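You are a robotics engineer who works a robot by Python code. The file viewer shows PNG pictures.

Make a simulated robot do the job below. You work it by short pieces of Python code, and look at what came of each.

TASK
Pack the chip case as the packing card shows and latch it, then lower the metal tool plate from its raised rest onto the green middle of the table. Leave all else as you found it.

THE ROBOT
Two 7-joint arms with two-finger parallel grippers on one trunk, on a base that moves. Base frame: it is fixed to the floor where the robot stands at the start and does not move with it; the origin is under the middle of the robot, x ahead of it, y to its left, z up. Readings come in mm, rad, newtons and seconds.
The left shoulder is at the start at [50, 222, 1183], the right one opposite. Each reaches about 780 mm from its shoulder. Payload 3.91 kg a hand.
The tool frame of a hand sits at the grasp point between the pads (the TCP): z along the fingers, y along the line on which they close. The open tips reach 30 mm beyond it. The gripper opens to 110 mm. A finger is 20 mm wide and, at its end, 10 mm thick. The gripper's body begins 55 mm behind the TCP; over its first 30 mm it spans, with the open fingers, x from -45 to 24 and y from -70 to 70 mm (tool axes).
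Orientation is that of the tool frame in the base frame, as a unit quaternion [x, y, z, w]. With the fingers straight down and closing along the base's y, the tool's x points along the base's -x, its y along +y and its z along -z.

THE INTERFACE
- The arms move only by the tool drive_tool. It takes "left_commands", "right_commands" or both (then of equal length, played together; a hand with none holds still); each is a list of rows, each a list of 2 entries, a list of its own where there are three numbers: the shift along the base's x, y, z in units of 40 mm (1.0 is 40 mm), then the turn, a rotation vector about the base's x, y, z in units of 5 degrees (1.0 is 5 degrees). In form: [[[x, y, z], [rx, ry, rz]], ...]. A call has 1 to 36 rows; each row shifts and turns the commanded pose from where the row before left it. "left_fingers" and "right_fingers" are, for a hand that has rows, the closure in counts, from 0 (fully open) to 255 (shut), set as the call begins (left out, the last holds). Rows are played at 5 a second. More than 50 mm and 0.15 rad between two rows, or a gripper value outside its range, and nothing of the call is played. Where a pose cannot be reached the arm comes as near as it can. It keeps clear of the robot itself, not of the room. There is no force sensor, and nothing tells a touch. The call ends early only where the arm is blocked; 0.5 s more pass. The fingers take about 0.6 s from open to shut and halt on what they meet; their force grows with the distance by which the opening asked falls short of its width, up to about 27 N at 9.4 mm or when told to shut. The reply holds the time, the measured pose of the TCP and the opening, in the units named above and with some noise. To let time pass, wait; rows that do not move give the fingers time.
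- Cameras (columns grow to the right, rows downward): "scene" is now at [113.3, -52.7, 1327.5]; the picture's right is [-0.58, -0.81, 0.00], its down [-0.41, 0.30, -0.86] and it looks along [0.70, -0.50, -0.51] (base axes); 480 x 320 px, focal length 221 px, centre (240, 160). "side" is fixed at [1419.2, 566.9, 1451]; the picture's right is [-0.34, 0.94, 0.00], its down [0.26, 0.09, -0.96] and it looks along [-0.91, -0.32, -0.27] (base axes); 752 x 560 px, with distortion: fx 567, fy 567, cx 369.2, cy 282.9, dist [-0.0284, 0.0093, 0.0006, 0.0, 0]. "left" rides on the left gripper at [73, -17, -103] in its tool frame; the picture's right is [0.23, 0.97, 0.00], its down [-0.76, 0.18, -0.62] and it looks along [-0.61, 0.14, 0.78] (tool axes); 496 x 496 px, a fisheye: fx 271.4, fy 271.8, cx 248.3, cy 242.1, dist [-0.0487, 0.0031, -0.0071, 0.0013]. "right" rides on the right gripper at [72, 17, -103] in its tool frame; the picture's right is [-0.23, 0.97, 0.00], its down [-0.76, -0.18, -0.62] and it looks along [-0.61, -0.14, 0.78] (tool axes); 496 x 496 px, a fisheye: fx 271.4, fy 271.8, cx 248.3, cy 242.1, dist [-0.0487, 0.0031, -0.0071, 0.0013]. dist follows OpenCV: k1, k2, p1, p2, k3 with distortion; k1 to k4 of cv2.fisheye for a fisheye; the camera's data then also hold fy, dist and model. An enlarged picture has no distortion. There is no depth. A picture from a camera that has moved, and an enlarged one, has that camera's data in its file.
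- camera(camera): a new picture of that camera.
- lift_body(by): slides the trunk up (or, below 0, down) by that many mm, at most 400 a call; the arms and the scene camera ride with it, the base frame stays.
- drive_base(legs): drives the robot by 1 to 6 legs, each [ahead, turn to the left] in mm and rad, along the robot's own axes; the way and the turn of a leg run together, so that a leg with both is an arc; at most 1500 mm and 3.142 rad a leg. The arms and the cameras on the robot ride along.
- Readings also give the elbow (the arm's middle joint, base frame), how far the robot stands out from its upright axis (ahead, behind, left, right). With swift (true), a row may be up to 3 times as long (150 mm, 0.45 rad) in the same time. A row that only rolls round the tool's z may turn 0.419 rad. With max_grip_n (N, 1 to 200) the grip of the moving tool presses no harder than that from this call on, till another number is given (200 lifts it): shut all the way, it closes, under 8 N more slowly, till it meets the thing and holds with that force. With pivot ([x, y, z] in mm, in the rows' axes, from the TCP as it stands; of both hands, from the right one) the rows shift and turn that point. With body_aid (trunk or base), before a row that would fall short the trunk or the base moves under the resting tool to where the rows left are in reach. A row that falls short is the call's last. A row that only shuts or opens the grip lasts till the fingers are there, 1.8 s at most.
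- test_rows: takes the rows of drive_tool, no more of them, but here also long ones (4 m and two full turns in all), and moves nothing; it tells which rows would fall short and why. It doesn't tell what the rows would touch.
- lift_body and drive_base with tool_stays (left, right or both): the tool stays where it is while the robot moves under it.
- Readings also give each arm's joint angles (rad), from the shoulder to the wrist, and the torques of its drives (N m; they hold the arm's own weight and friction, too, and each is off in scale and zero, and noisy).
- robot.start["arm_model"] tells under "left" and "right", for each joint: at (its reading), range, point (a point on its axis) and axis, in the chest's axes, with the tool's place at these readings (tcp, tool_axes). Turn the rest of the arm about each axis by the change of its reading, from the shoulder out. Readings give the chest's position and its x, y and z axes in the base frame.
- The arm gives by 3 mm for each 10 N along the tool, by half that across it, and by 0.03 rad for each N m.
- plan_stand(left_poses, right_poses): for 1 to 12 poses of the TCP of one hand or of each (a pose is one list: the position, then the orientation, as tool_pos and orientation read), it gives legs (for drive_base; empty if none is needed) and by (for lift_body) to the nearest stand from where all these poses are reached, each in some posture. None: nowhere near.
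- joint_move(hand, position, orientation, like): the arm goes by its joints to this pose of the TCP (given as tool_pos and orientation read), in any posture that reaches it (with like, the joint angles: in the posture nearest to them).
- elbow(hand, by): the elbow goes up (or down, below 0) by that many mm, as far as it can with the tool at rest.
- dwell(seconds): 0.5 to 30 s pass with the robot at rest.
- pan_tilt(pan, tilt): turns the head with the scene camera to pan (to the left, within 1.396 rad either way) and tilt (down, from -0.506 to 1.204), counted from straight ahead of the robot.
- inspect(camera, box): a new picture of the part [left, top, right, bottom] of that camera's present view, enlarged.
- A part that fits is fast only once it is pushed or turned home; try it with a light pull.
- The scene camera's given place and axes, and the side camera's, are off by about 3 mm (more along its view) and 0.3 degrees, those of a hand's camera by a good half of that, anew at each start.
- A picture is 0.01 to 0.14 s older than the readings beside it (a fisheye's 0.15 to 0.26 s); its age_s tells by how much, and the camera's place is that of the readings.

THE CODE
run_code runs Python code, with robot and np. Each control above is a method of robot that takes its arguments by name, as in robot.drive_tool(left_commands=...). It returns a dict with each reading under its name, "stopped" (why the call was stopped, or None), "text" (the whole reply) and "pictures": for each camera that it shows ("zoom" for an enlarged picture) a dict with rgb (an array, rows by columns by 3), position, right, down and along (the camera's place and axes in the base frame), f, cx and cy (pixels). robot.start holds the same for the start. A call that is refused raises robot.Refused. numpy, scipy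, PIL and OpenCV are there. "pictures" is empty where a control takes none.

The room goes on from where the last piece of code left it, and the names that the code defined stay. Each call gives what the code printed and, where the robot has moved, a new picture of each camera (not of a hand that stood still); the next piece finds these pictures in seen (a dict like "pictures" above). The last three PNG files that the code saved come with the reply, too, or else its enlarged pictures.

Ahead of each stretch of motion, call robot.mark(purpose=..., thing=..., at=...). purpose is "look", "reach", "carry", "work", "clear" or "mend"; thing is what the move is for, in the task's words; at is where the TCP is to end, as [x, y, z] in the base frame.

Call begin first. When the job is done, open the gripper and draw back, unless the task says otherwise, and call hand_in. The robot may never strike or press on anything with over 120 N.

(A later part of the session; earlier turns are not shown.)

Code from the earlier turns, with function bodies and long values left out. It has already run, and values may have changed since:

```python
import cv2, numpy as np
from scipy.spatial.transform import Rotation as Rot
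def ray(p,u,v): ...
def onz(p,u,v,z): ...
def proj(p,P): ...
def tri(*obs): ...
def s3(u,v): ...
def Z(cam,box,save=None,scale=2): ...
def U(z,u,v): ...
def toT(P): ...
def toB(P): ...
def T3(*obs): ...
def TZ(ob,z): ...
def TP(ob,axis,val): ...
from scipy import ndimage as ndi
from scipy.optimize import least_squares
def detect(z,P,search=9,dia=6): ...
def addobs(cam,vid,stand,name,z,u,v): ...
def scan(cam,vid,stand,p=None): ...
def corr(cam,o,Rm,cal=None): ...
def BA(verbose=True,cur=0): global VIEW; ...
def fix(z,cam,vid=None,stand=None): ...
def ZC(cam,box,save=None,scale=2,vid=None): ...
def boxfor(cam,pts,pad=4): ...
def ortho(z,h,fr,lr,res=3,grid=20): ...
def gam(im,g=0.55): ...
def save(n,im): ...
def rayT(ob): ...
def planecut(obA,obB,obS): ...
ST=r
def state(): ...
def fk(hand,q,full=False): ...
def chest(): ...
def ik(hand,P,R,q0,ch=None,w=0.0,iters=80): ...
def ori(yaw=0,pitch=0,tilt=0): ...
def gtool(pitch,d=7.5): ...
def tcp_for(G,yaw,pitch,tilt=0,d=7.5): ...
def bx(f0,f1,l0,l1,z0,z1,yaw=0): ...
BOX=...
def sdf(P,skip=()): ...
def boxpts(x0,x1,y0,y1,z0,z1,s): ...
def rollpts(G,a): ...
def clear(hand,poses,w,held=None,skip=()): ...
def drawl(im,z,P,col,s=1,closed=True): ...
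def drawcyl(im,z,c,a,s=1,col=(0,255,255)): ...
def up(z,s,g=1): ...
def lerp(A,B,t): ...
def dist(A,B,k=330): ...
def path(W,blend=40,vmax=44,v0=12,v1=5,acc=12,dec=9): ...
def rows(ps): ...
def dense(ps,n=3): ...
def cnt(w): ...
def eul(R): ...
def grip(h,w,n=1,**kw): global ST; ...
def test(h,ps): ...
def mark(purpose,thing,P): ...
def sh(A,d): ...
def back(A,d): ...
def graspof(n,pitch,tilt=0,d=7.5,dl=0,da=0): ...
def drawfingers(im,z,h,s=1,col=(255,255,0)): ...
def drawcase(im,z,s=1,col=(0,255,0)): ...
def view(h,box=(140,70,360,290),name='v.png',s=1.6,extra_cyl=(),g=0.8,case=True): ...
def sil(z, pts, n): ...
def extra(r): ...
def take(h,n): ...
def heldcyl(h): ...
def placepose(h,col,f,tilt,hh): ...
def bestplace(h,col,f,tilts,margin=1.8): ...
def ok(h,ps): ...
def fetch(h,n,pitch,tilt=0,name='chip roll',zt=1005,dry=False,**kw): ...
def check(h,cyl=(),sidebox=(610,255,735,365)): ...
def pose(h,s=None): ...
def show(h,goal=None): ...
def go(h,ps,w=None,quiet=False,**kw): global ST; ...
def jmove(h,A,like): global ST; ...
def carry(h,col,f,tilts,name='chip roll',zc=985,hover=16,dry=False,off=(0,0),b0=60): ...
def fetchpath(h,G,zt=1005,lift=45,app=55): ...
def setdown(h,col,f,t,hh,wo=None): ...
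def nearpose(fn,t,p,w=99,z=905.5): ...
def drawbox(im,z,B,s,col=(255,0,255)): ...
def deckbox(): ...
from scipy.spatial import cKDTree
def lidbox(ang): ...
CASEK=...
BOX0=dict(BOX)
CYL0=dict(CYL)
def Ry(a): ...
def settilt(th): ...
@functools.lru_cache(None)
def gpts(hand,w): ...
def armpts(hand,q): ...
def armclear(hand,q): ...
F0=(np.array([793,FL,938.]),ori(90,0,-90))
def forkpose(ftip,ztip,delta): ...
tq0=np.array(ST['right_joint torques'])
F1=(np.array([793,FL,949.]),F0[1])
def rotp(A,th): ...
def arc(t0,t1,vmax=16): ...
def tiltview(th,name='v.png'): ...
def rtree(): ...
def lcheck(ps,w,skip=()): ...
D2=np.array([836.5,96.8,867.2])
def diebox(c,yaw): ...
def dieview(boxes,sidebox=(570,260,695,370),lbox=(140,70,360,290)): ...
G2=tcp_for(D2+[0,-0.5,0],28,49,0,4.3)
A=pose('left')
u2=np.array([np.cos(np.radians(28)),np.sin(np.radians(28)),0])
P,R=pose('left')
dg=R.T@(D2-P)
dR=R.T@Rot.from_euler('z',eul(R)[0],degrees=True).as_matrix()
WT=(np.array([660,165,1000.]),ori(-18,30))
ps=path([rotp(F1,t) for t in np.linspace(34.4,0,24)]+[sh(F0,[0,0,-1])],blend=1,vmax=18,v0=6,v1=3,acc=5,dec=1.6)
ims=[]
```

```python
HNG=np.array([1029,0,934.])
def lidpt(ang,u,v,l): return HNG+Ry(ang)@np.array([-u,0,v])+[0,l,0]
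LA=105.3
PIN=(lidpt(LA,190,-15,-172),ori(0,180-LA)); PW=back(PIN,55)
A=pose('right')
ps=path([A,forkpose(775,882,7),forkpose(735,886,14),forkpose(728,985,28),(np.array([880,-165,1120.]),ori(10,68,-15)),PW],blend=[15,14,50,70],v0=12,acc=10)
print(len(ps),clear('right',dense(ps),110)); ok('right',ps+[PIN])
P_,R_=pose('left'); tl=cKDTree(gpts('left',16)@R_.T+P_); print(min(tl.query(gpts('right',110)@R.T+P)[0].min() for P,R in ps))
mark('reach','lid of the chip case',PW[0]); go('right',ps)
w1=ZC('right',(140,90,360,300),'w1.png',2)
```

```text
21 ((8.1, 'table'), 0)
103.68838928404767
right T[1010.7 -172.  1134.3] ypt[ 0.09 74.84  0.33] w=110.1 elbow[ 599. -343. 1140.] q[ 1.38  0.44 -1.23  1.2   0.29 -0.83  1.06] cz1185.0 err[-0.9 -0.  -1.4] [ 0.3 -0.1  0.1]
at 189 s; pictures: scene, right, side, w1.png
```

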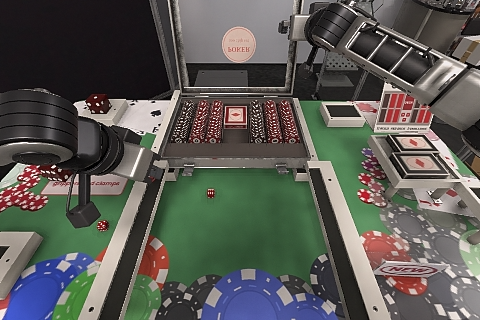

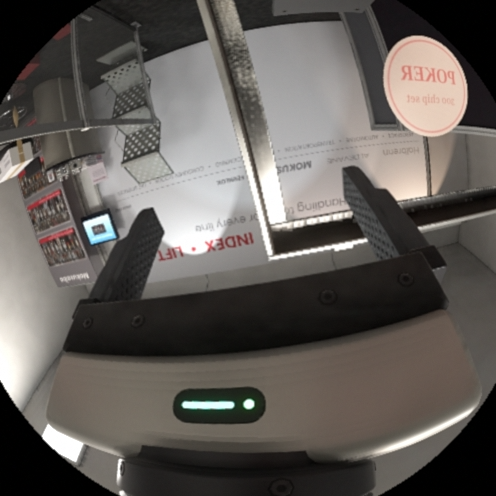

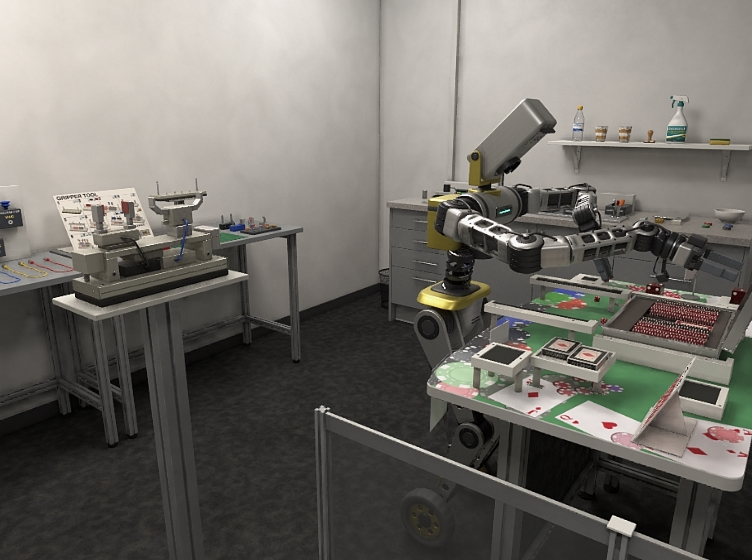

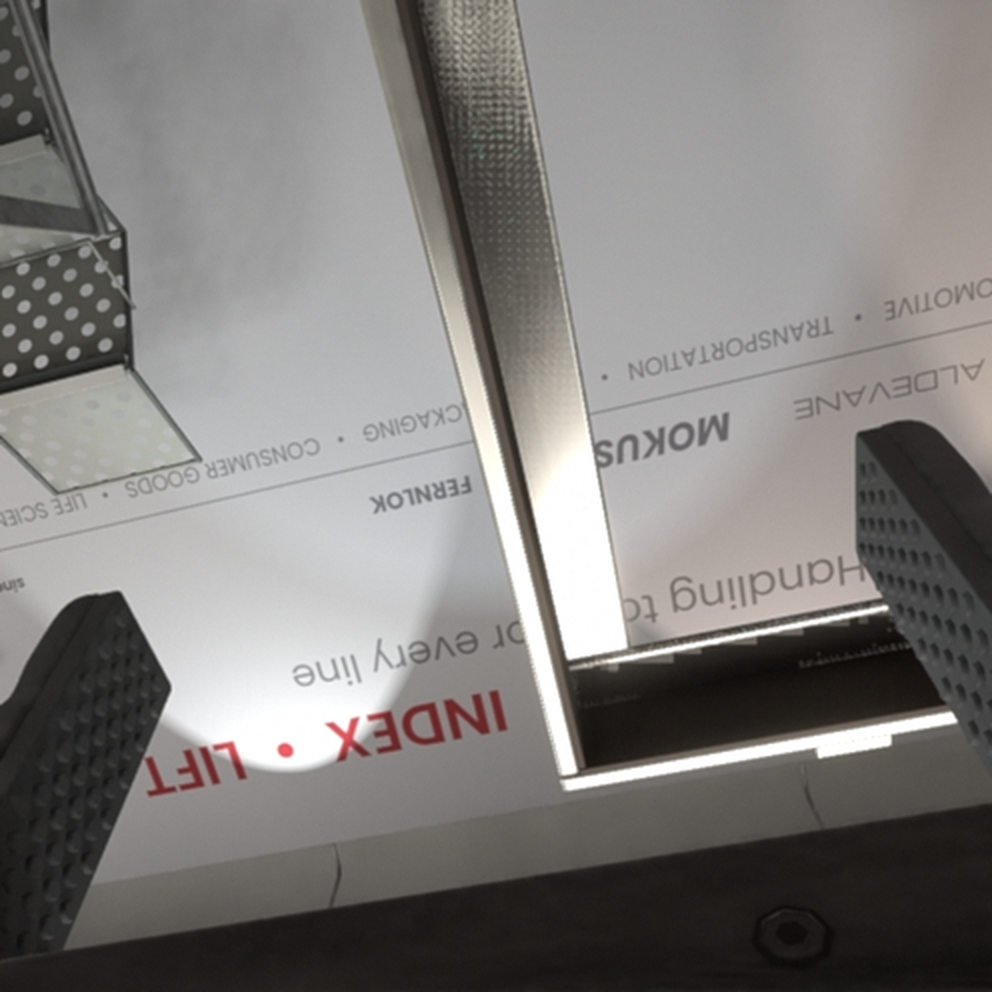

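```python
for k in list(CYL0):
    c,a=CYL0[k]; c=c.copy(); c[0]=951.3 if c[0]>900 else 868.6; CYL0[k]=(c,a)
BOX0['deckin']=bx(901,992,-28.3,36.7,902,920); settilt(0)
def dieplace(tgt,yaw,thing,via_z=985,wo=22,check=True):
    R_=Rot.from_euler('z',yaw,degrees=True).as_matrix()@dR.T; PS=(np.array([tgt[0],tgt[1],902+8+0.8])-R_@dg,R_); A=pose('left')
    HV=sh(PS,[0,0,14]); W=[A]+([sh(A,[0,0,via_z+10-A[0][2]])] if A[0][2]<via_z else [])+[sh(PS,[0,0,via_z+15-PS[0][2]]),HV]
    ps=path(W,blend=[55,35][-(len(W)-2):]); dp=boxpts(-8,8,-8,8,-8,8,4)@dR.T+dg
    c1_=clear('left',dense(ps)[4:],16,dp); c2_=clear('left',[sh(PS,[0,0,z]) for z in (0,5,10)],wo); print(c1_,c2_); ok('left',ps+[PS])
    assert min(c1_[0][0][0],c1_[1][0][0],c2_[0][0])>1.9
    mark('carry',thing,PS[0]); go('left',ps); go('left',path([pose('left'),PS],v0=7,v1=2.5,dec=4,vmax=9)); grip('left',wo)
    return PS
PS=dieplace((873,14),0,'small die to the middle bay')
BOX['dA']=diebox([873,14,910],0)
dieview([BOX['dA'],BOX['deckin']],(600,260,725,360))
```

```text
(((6.9, 'div3'), 29), ((14.8, 'floor'), 29)) ((2.0, 'B2'), 0)
left T[855.7  14.9 946.3] ypt[-0.06 49.01 -0.42] w=15.2 elbow[ 611.  278. 1137.] q[ 1.42  0.28 -1.74  1.52  0.55 -1.19  1.55] cz1185.5 err[-0.8  0.8 -1.1] [-0.3 -0.1 -0.1]
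left T[856.5  13.5 934.1] ypt[-0.06 49.01 -0.42] w=15.2 elbow[ 610.  275. 1129.] q[ 1.39  0.28 -1.75  1.51  0.52 -1.18  1.56] cz1185.5 err[-0.1 -0.5  0.7] [-0.3 -0.1 -0.1]
left width 21.8
at 194 s; pictures: scene, left, side, v.png
```

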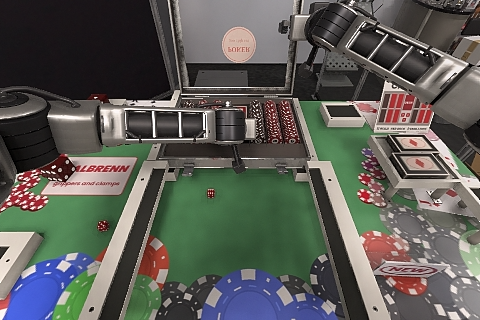

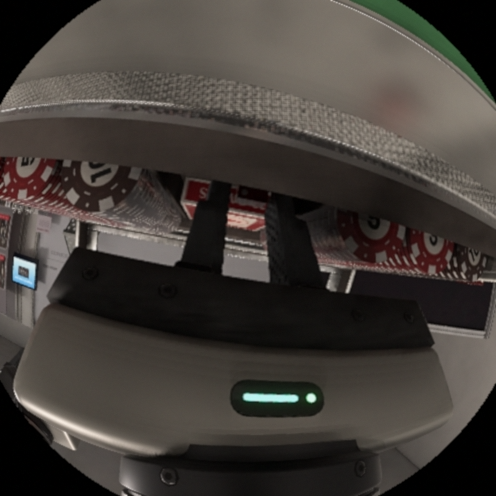

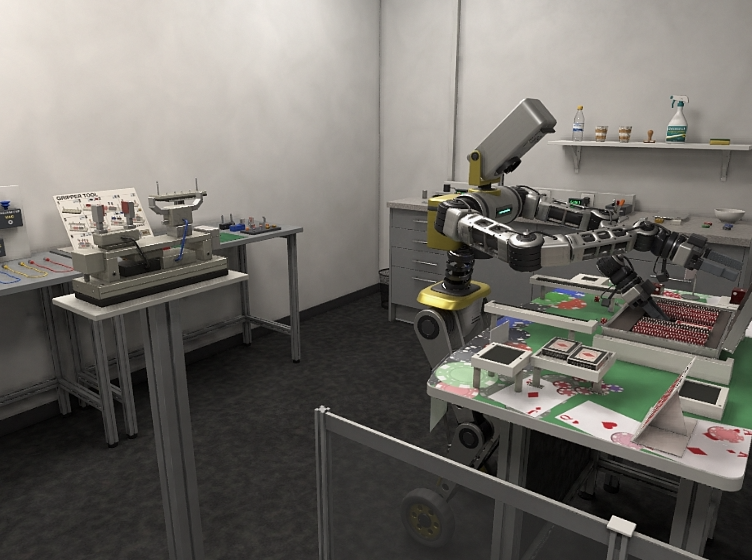

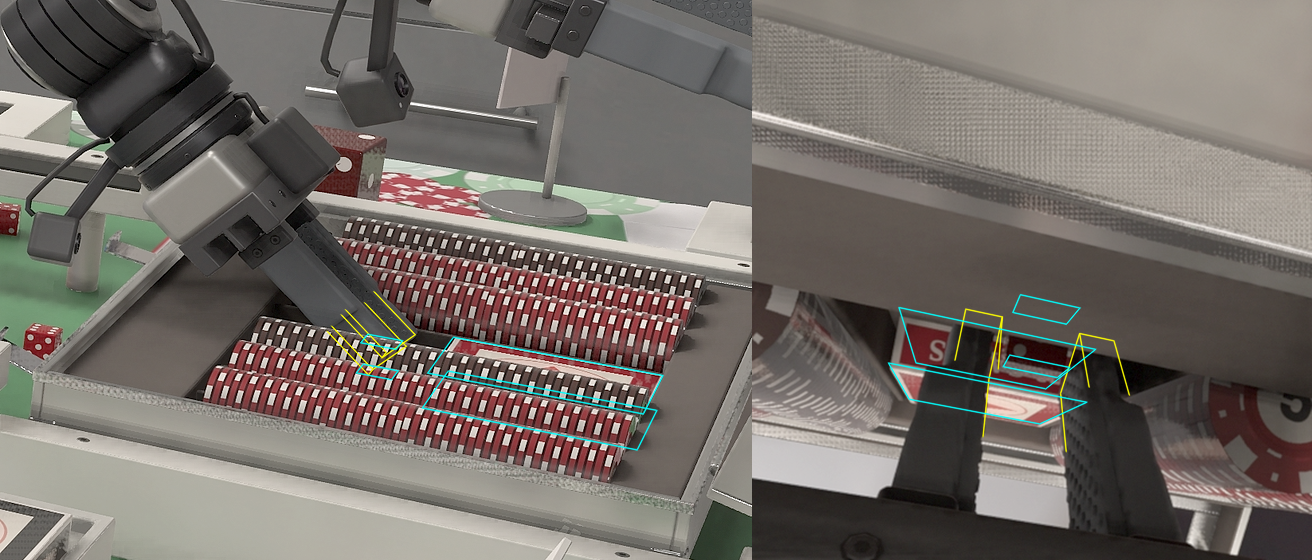

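```python
za=ZC('scene',(63,198,143,251)); zb=ZC('scene',(170,167,250,220))
def diefit(z,c0,yaw0):
    # fit a 16 mm cube's outline to the non-green blob
    im=z['rgb'].astype(float); m=(im[...,1]<im[...,0]*1.15+4); lab,n=ndi.label(m); uv=proj(z,toB(c0))[0]
    d=ndi.distance_transform_edt(lab==0,return_indices=True)[1]; k=lab[d[0][int(uv[1]),int(uv[0])],d[1][int(uv[1]),int(uv[0])]]
    pts=np.argwhere(lab==k)[:,::-1].astype(float); an=np.linspace(0,2*np.pi,48,endpoint=False); Dn=np.c_[np.cos(an),np.sin(an)]; hs=(pts@Dn.T).max(0)+.5
    K=np.array([[a,b,c] for a in(-1,1) for b in(-1,1) for c in(-1,1)])
    def res(x):
        P=np.array([x[0],x[1],c0[2]])+(K*x[3])@Rot.from_euler('z',x[2],degrees=True).as_matrix().T
        return (proj(z,toB(P))@Dn.T).max(0)-hs
    s=least_squares(res,[c0[0],c0[1],yaw0,7.8],loss='soft_l1'); print(s.x.round(1),np.abs(s.fun).mean().round(2)); return np.array([s.x[0],s.x[1],c0[2]]),s.x[2]
D1,y1=diefit(za,np.array([612,277,867.]),15); D3,y3=diefit(zb,np.array([704,62,867.]),0)
zs=ZC('side',(545,255,670,348)); ims=[]
for z in (za,zb,zs):
    im=up(z,1); drawbox(im,z,diebox(D1,y1),1,(0,255,255)); drawbox(im,z,diebox(D3,y3),1,(0,255,255)); ims.append(im)
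save('v.png',np.hstack([np.vstack(ims[:2])[40:600],ims[2][:560]]))
```

```text
[616.8 282.   11.4   7.9] 0.26
[701.3  61.1  -0.    8. ] 0.32
at 194 s; pictures: v.png
```

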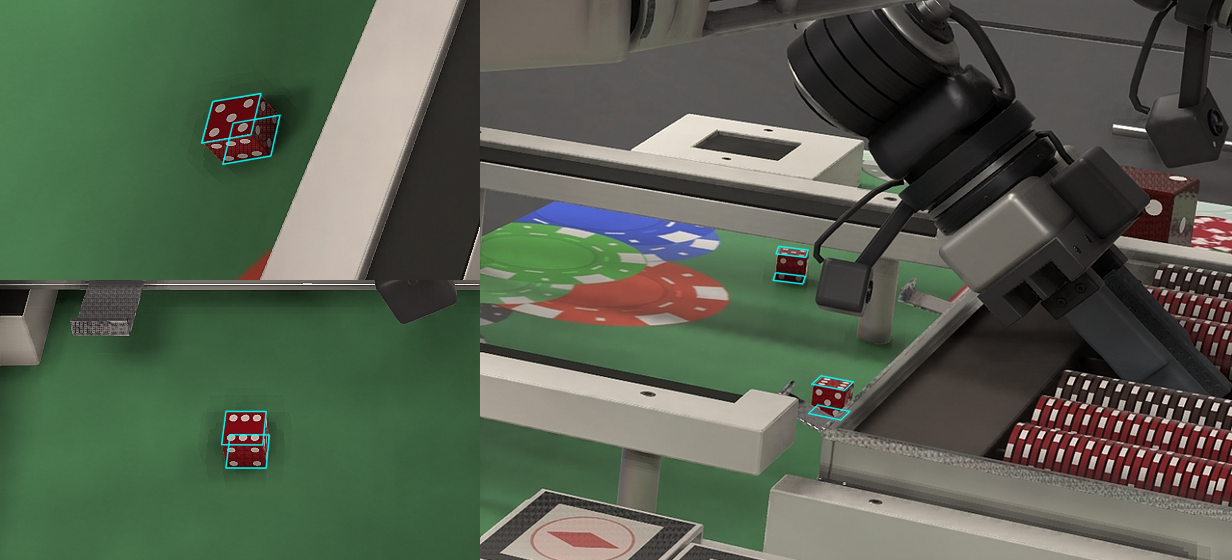

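```python
def diefetch(c,yaw,pitch,zt,thing):
    global dg,dR
    G=tcp_for(c,yaw,pitch,0,4.3); A=pose('left')
    ps=path([A,sh(A,[0,0,zt+15-A[0][2]]),sh(G,[0,0,zt-G[0][2]]),G],blend=[35,50],v1=4,dec=7)
    k=next(i for i,(P,R) in enumerate(ps) if P[2]>A[0][2]+30)
    p1=path([A,sh(A,[0,0,zt+15-A[0][2]]),sh(G,[0,0,zt-G[0][2]]),sh(G,[0,0,45])],blend=[35,45],v1=14)
    print(clear('left',dense(p1)[5:],22),clear('left',dense(path([p1[-1],G])),32)); ok('left',p1+[G])
    assert clear('left',dense(p1)[5:],22)[0][0]>3
    mark('reach',thing,G[0]); go('left',p1); go('left',path([pose('left'),G],v0=12,vmax=18,v1=3,dec=6),32); grip('left',0)
    assert 13<ST['left_gripper_width']<18
    P,R=pose('left'); dg=R.T@(c-P); dg[1]=0; dR=R.T@Rot.from_euler('z',eul(R)[0],degrees=True).as_matrix()
diefetch(D1,y1-90,28,1000,'small die left of the rail')
PS=dieplace((873,-12),-90,'small die to the middle bay',via_z=990,wo=22)
BOX['dB']=diebox([873,-12,910],0)
dieview([BOX['dA'],BOX['dB'],BOX['deckin']],(600,260,725,360))
```

```text
((10.1, 'B2'), 0) ((3.7, 'table'), 12)
left T[616.6 290.4 938.9] ypt[-78.41  28.16  -0.13] w=21.8 elbow[ 349.  505. 1177.] q[ 1.56  1.54 -1.83  2.08  1.85 -1.02 -0.98] cz1183.2 err[1.4 0.4 0. ] [-0.2  0.1  0.2]
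left T[614.4 289.8 894.1] ypt[-78.41  28.16  -0.13] w=31.9 elbow[ 363.  506. 1170.] q[ 1.46  1.49 -1.88  2.03  1.81 -0.89 -1.02] cz1183.2 err[-0.8 -0.2  0.2] [-0.2  0.1  0.2]
left width 15.5
(((9.2, 'C2'), 44), ((10.0, 'dA'), 43)) ((4.1, 'div4'), 0)
left T[872.5  -4.4 952.1] ypt[-89.98  27.97   0.12] w=15.4 elbow[ 620.  219. 1156.] q[ 1.5   0.09 -1.67  0.66  2.05 -1.2  -1.12] cz1179.9 err[-0.6 -0.7 -0. ] [ 0.1 -0.1  0. ]
left T[873.7  -4.5 939.5] ypt[-90.01  27.99   0.01] w=15.4 elbow[ 620.  216. 1149.] q[ 1.47  0.08 -1.67  0.63  2.04 -1.19 -1.14] cz1179.9 err[ 0.7 -0.9  1.4] [ 0.1 -0.  -0. ]
left width 22.0
at 206 s; pictures: scene, left, side, v.png
```

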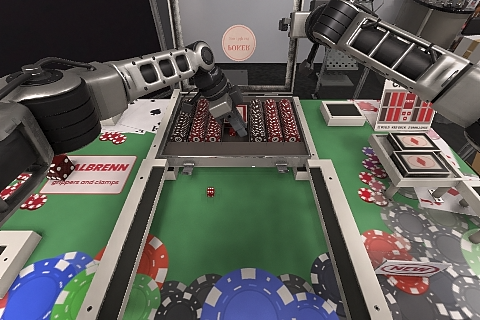

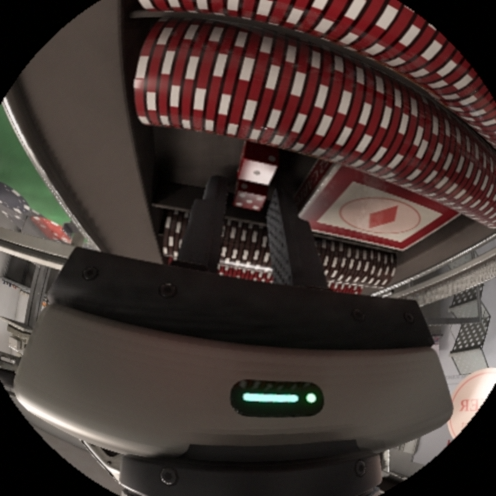

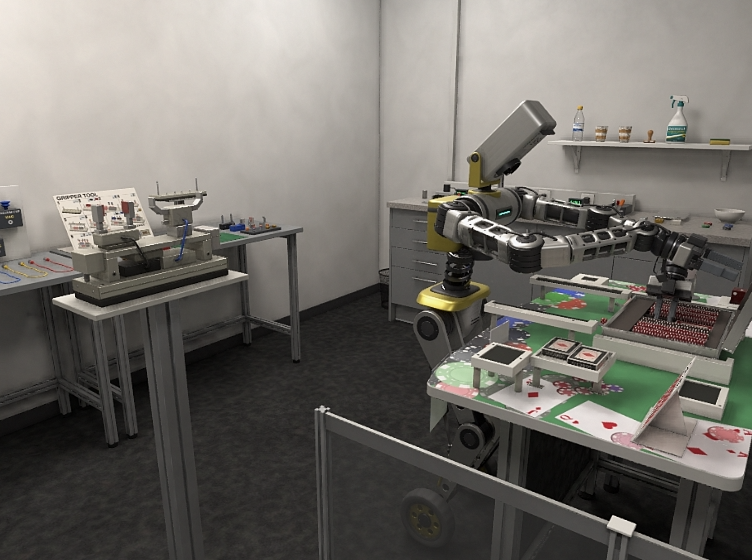

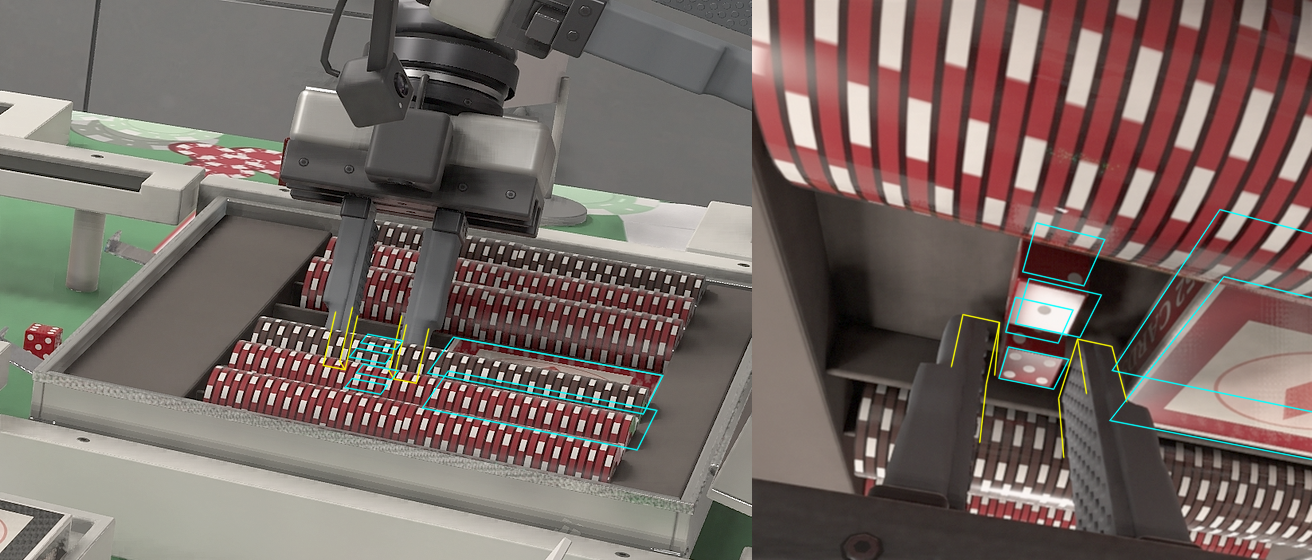

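```python
BOX.pop('d3')
diefetch(D3,0,14,1000,'last small die')
PS=dieplace((841,5),0,'small die to the middle bay',via_z=985,wo=24)
BOX['dC']=diebox([841,5,910],0)
dieview([BOX['dA'],BOX['dB'],BOX['dC'],BOX['deckin']],(600,260,725,360))
```

```text
((15.9, 'latchL'), 43) ((3.7, 'table'), 12)
left T[694.7  62.9 938.2] ypt[ 0.03 14.22 -0.01] w=22.0 elbow[ 589.  293. 1281.] q[ 1.96  0.34 -2.22  1.94  1.48 -0.96  1.58] cz1182.4 err[-1.   1.8 -1. ] [-0.  -0.2  0. ]
left T[695.1  60.9 894. ] ypt[ 0.03 14.22 -0.01] w=32.3 elbow[ 604.  296. 1241.] q[ 1.82  0.33 -2.22  1.89  1.33 -0.96  1.63] cz1182.2 err[-0.5 -0.1 -0.2] [-0.  -0.2  0. ]
left width 15.1
(((14.5, 'blkF'), 26), ((14.8, 'floor'), 26)) ((4.3, 'floor'), 0)
left T[834.4   3.4 952.4] ypt[-0.06 14.14  0.06] w=15.1 elbow[ 615.  220. 1224.] q[ 1.75  0.08 -2.05  1.16  1.71 -1.1   1.06] cz1182.7 err[-0.7 -1.6  0.6] [ 0.1 -0.  -0.1]
left T[836.2   4.7 938.3] ypt[ 0.2  14.13  0.03] w=15.1 elbow[ 616.  217. 1216.] q[ 1.72  0.08 -2.06  1.15  1.69 -1.08  1.06] cz1182.7 err[ 1.1 -0.3  0.5] [ 0.  -0.   0.2]
left width 24.1
at 216 s; pictures: scene, left, side, v.png
```

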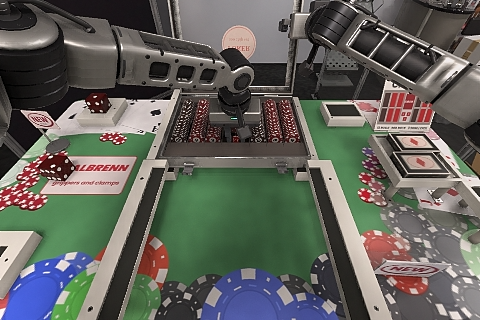

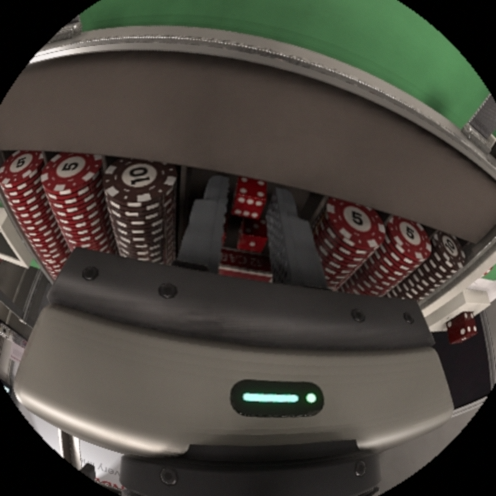

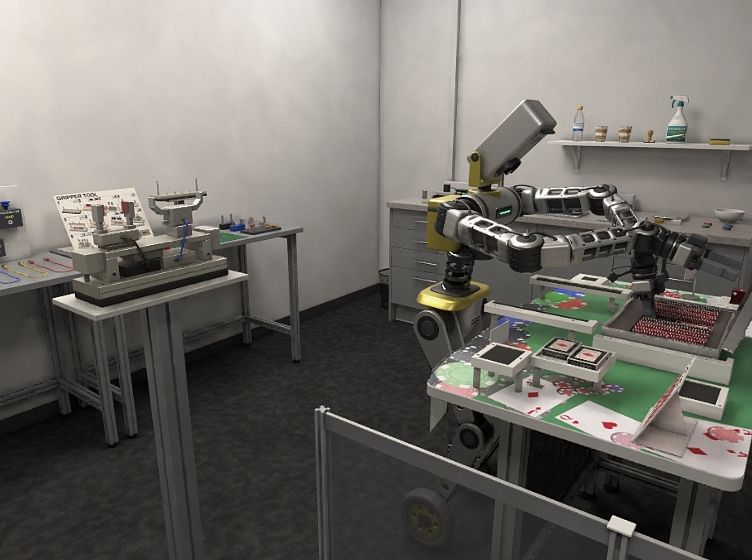

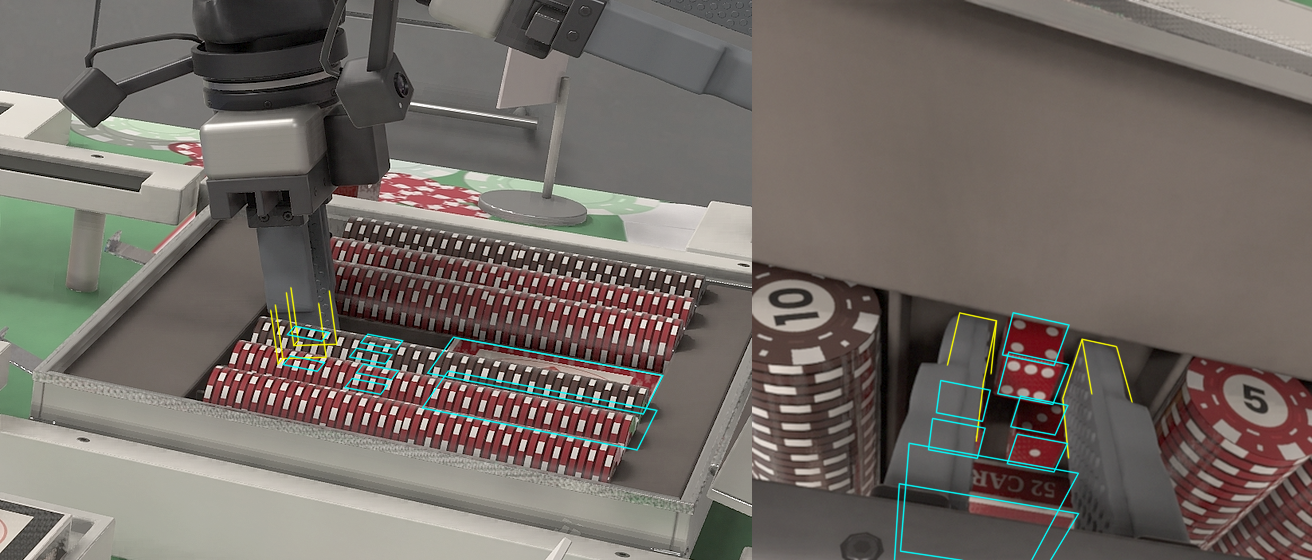

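```python
AT=52; RL0=ori(-90,0,90)
def tabpose(a,ut=276.5,v=3.5,yaw=0): 
    R=Ry(a)@Rot.from_euler('z',yaw,degrees=True).as_matrix()@RL0
    return (lidpt(a,ut,v,4.3)-R@np.array([0,0,30.]),R)
TW=back(tabpose(AT),45); A=pose('left')
ps=path([A,sh(A,[-8,0,70]),TW],blend=45); lcheck(ps,24)
qq=np.array(ST['left_joint angles'])
for P_,R_ in dense(ps,2): qq,e,el,m=ik('left',P_,R_,qq)
for a in (52,40,25,10,0): qq,e,el,m=ik('left',*tabpose(a),qq); print(a,qq.round(2),round(e,1),el.round(),round(m,2))
test('left',ps+[tabpose(a) for a in np.linspace(52,0,14)])
mark('reach','tab of the lid',TW[0]); go('left',ps)
x1=ZC('scene',(160,88,310,160),'x1.png',2)
```

```text
rows 18 room ((3.8, 'dC'), 0) right hand 62 arms 98 joint margin 0.48 q [ 2.23  0.21 -1.86  1.45  1.61 -1.28 -0.34] arm-room (np.float64(211.7), 'railL')
52 [ 2.15  0.18 -1.91  1.39  1.55 -1.21 -0.36] 0.0 [ 574.  249. 1340.] 0.59
40 [ 2.22  0.22 -2.04  1.8   1.2  -1.13  0.14] 0.0 [ 563.  262. 1352.] 0.53
25 [ 2.13  0.1  -2.2   2.07  0.72 -1.35  0.69] 0.0 [ 581.  227. 1331.] 0.36
10 [ 1.87 -0.13 -2.43  2.04  0.4  -1.73  1.01] 0.0 [ 608.  163. 1255.] 0.14
0 [ 1.61 -0.2  -2.57  1.85  0.2  -1.92  1.06] 0.0 [ 613.  143. 1178.] 0.0
test: every row is in reach
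left T[ 815.3    3.  1211.7] ypt[-90.1   -0.36  37.74] w=24.1 elbow[ 561.  255. 1359.] q[ 2.23  0.21 -1.86  1.44  1.61 -1.28 -0.35] cz1181.0 err[-0.  -1.3 -1.4] [0.3 0.3 0.1]
at 220 s; pictures: scene, left, side, x1.png
```

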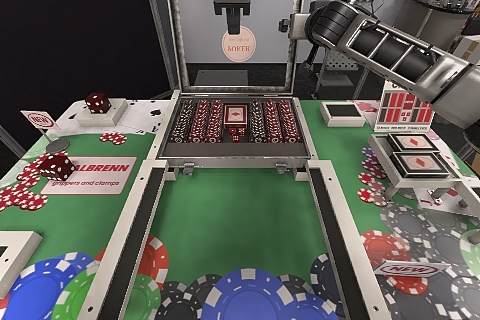

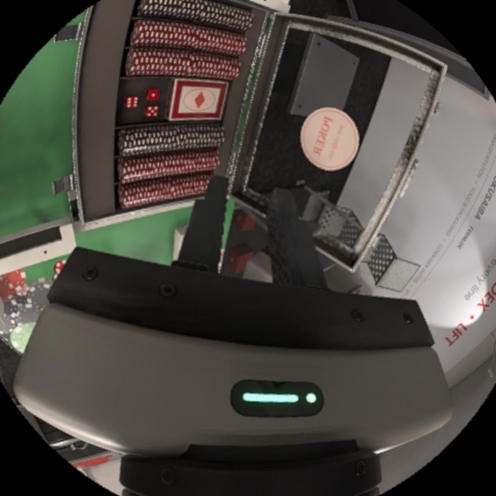

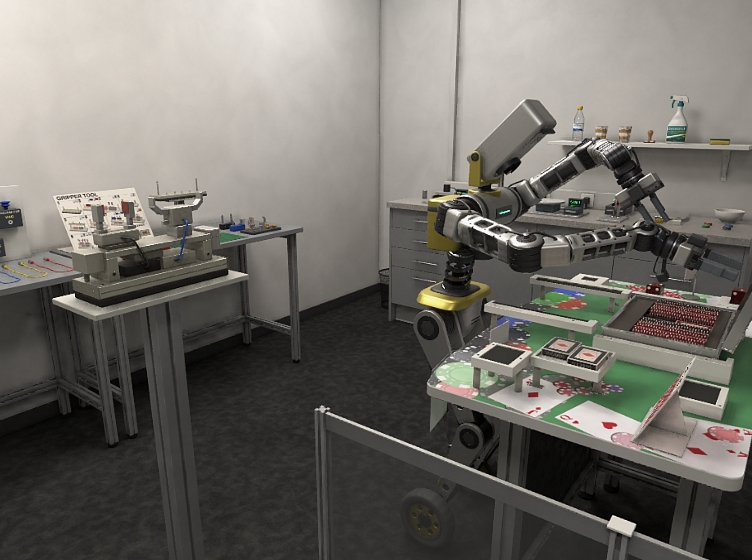

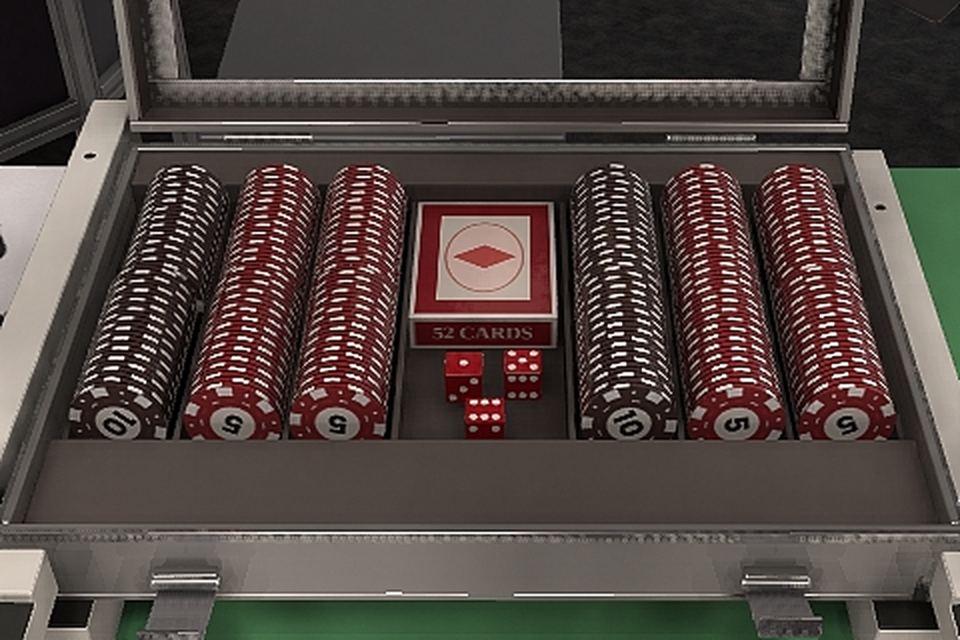

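```python
def tolid(P,a=LA): q=Ry(a).T@(np.array(P)-HNG); return np.round([-q[0],q[2],q[1]],1)
def onlid(ob,v,a=LA):
    o,d=rayT(ob); n=Ry(a)@[0,0,1.]; return o+d*((HNG+n*v-o)@n)/(d@n)
print('edge outer',[tolid(onlid(U(w1,*p),0.5)) for p in [(362,0),(562,790)]],'inner',[tolid(onlid(U(w1,*p),0.5)) for p in [(395,0),(583,770)]])
print('depth',[tolid(TP(U(w1,*p),1,-169)) for p in [(420,0),(567,665)]])
y1_=ZC('left',(350,50,460,280),'y1.png',2); y2_=ZC('scene',(200,0,300,66),None)
```

```text
edge outer [array([ 118.4,    0.5, -173.2]), array([ 274.9,    0.5, -173.6])] inner [array([ 119.5,    0.5, -168.6]), array([ 269.8,    0.5, -167.6])]
depth [array([ 121.9,   62.2, -169. ]), array([ 273.8,   49.3, -169. ])]
at 220 s; pictures: y1.png
```

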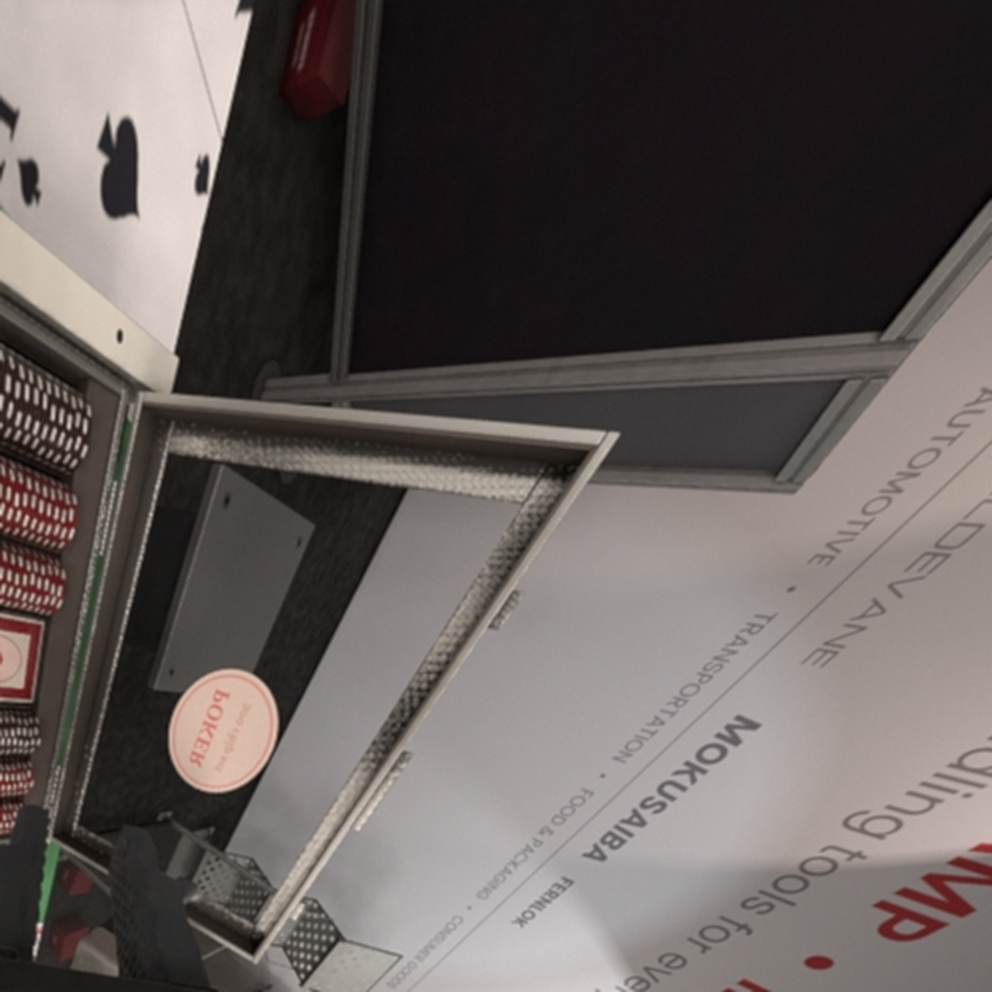

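```python
def pinchpose(a):
    R=ori(0,np.interp(a,[AT,LA],[90,180-LA])); return (lidpt(a,190,6,-171.3)-R@np.array([0,0,22.]),R)
pa=path([pinchpose(a) for a in np.linspace(LA,AT,28)],blend=1,vmax=22,v0=6,v1=4,acc=5,dec=5)
pin=path([pose('right'),pinchpose(LA)],vmax=18,v0=10,v1=3,dec=5); ok('right',pin+pa[1:])
BOX.pop('lid',None); CASEK.remove('lid'); print(clear('right',pa,6))
P_,R_=pose('left'); tl=cKDTree(gpts('left',24)@R_.T+P_); print(min(tl.query(gpts('right',6)@R.T+P)[0].min() for P,R in pa))
mark('reach','lid of the chip case',pinchpose(LA)[0]); go('right',pin,30); grip('right',0,max_grip_n=10)
assert 2<ST['right_gripper_width']<9
mark('work','close the lid of the chip case',pa[-1][0])
go('right',path([pose('right')]+[pinchpose(a) for a in np.linspace(LA-3,AT,26)],blend=1,vmax=22,v0=6,v1=4,acc=5,dec=5))
def lidview(a,box=(600,150,752,300),name='v.png',s=1.5):
    z=ZC('side',box); z['scale']=s; im=up(z,s,0.8); drawbox(im,z,lidbox(a),s); drawfingers(im,z,'left',s); save(name,im); return z
zl=lidview(AT,(615,175,740,268))
zt=ZC('left',(170,90,330,250),'zt.png',2)
```

```text
((52.4, 'railR'), 12)
99.81204165748798
right T[1062.9 -169.8 1121.3] ypt[-0.14 74.84  0.19] w=30.1 elbow[ 616. -289. 1148.] q[ 1.43  0.25 -1.24  0.76  0.35 -0.6   0.96] cz1181.0 err[-0.8  1.5 -0.2] [ 0.2 -0.1 -0.1]
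right width 4.9
right T[ 894.3 -170.7 1087.9] ypt[ 0.11 90.07 -0.05] w=5.0 elbow[ 540. -406. 1068.] q[ 1.05  0.69 -1.22  1.8  -0.34 -1.02  1.47] cz1184.2 err[-0.4  0.6  0.5] [-0.  -0.1  0.1]
at 226 s; pictures: scene, right, side, v.png, zt.png
```

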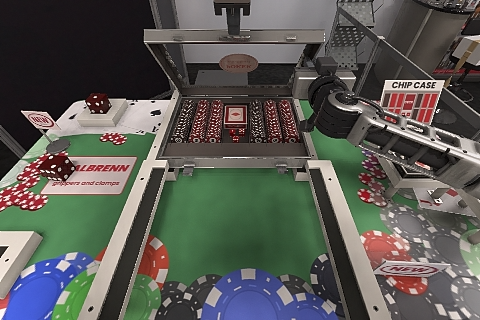

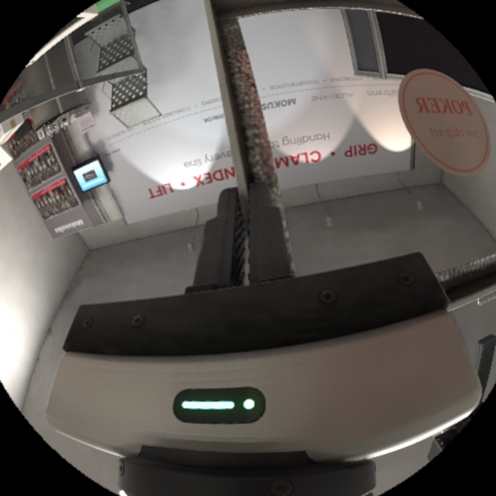

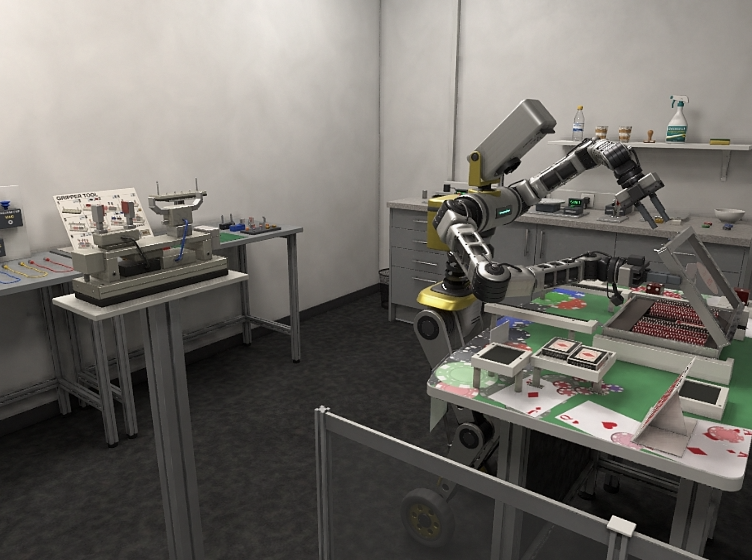

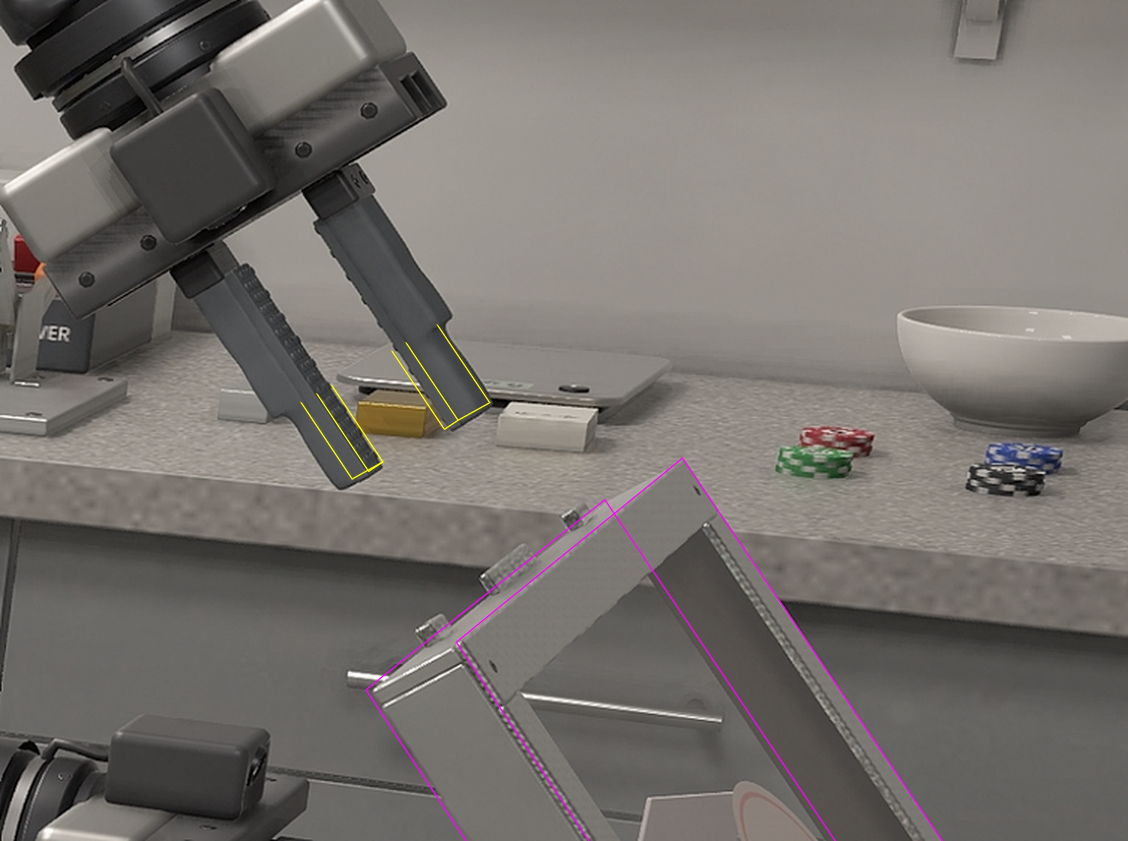

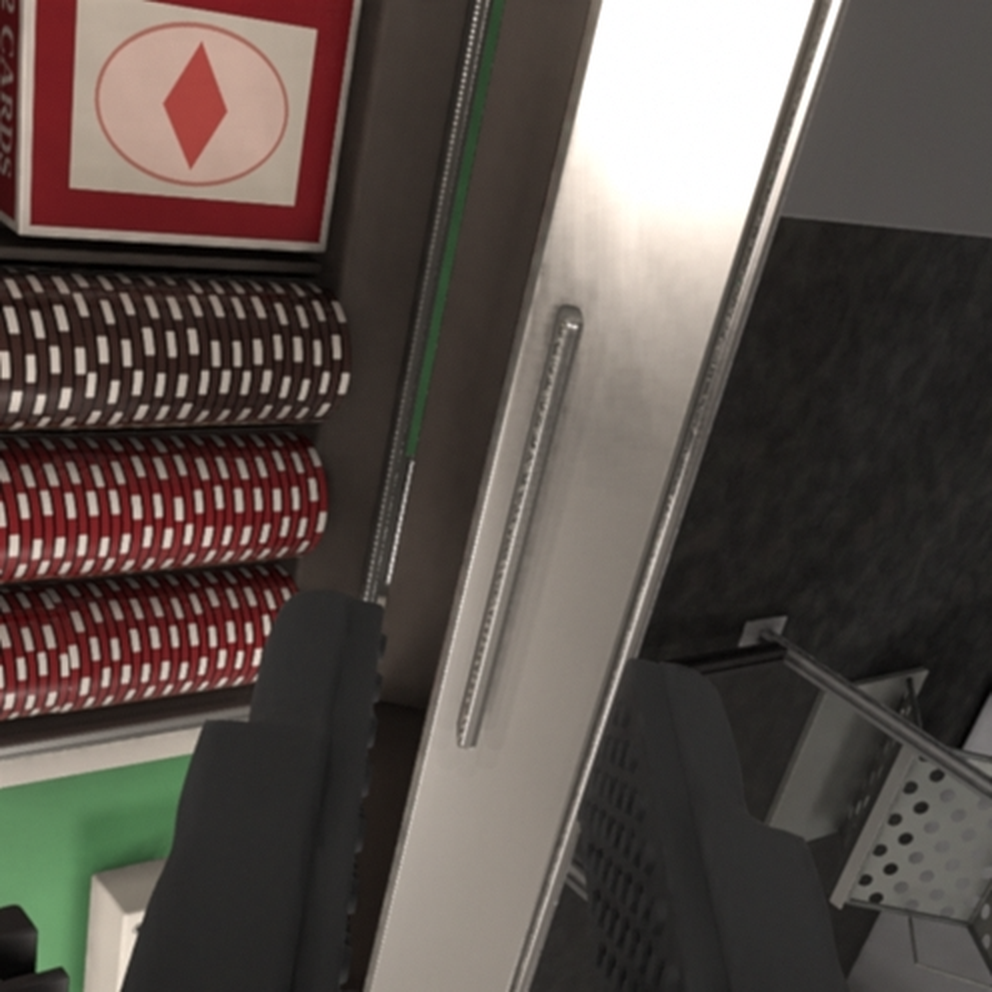

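```python
for a,b in [((483,578),(466,743)),((523,546),(570,322))]:
    P,e=T3(U(zl,*a),U(zt,*b)); print(tolid(P,AT),e)
print('side only',tolid(TP(U(zl,481,579),1,-25.7),AT),tolid(TP(U(zl,492,594),1,-25.7),AT),'corner',tolid(TP(U(zl,371,689),1,-174),AT),tolid(TP(U(zl,456,644),1,-174),AT))
print('catch',tolid(TP(U(zl,416,633),1,-113),AT),tolid(TP(U(zl,432,626),1,-113),AT),tolid(TP(U(zl,424,645),1,-113),AT))
zs=ZC('scene',(165,12,305,60),'zs.png',2)
zq=ZC('left',(215,0,330,110),'zq.png',1)
```

```text
[277.6   5.9 -25.9] [0.1, 0.1]
[277.9   6.1  32.5] [0.5, 0.5]
side only [277.6   5.2 -25.7] [272.2   5.5 -25.7] corner [ 271.8    1.5 -174. ] [ 271.9   25.9 -174. ]
catch [ 276.7    3.7 -113. ] [ 276.3    8.3 -113. ] [ 272.6    3.7 -113. ]
at 226 s; pictures: zs.png, zq.png
```

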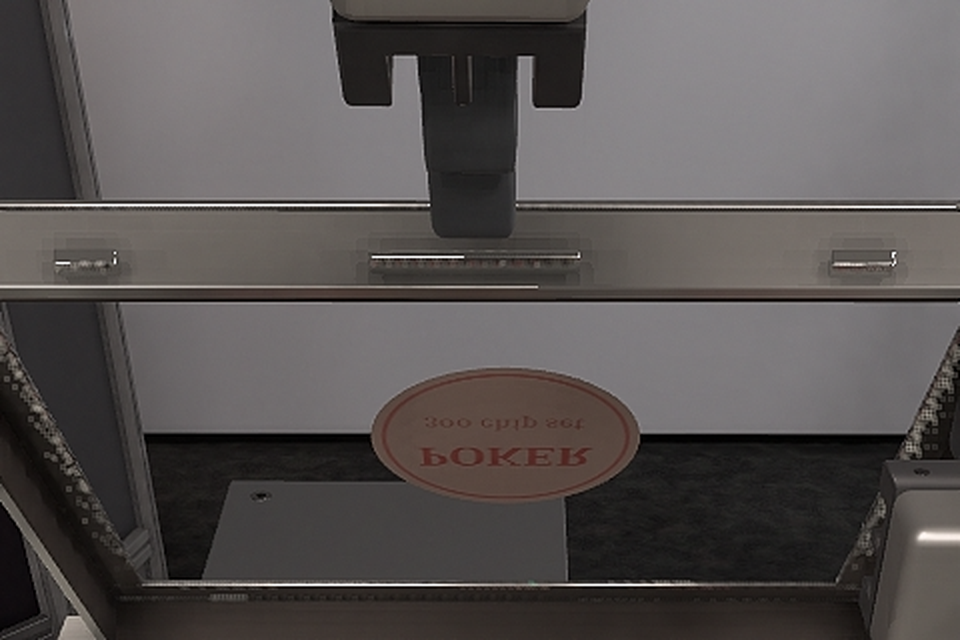

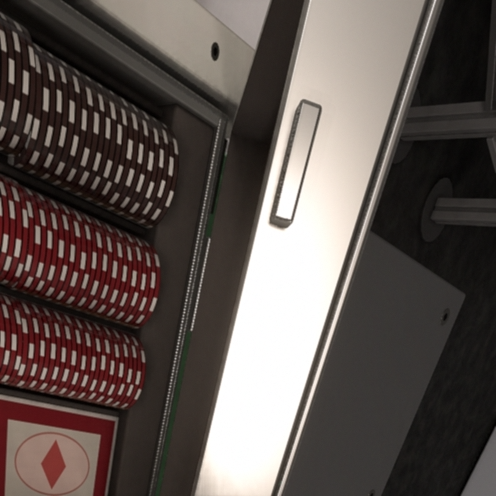

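```python
def strad(a,dl,ut=258,gap=1.5):
    R=Ry(a+dl)@RL0; return (lidpt(a,ut,1.5-(272-ut)*np.tan(np.radians(dl))-gap,4.3)-R@np.array([0,-20,30.]),R)
def tipat(f,z,dl=30): R=Ry(dl)@RL0; return (np.array([f,4.3,z])-R@np.array([0,-20,30.]),R)
S0_=strad(AT,8,gap=2.5); ps=path([pose('left'),back(S0_,32),S0_],blend=14,vmax=16,v0=8,v1=4,dec=6)
def lidbox(ang):
    Rl=Ry(ang); return (HNG+Rl@np.array([-137,0,13.7])+[0,4.3,0],np.array([135,179,12.2]),Rl)
BOX['lid']=lidbox(AT); print(clear('left',dense(ps),40))
low=[strad(a,np.interp(a,[3.8,AT],[30,8])) for a in np.linspace(AT-2,3.8,24)]+[tipat(757,944.5),tipat(754.5,936),tipat(752,921.5)]
ok('left',ps+low); BOX.pop('lid'); print(clear('left',low,40))
mark('reach','front edge of the lid',S0_[0]); go('left',ps,40)
zl=lidview(AT,(625,185,750,278),s=1.0)
```

```text
((2.5, 'lid'), 15)
((3.5, 'wallF'), 25)
left T[ 868.8    6.4 1170.8] ypt[-90.35  -0.05  29.92] w=40.3 elbow[ 585.  224. 1320.] q[ 2.07  0.1  -1.88  1.1   1.69 -1.28 -0.59] cz1182.3 err[-1.3  2.1 -0.7] [ 0.   0.1 -0.3]
at 228 s; pictures: scene, right, left, side, v.png
```

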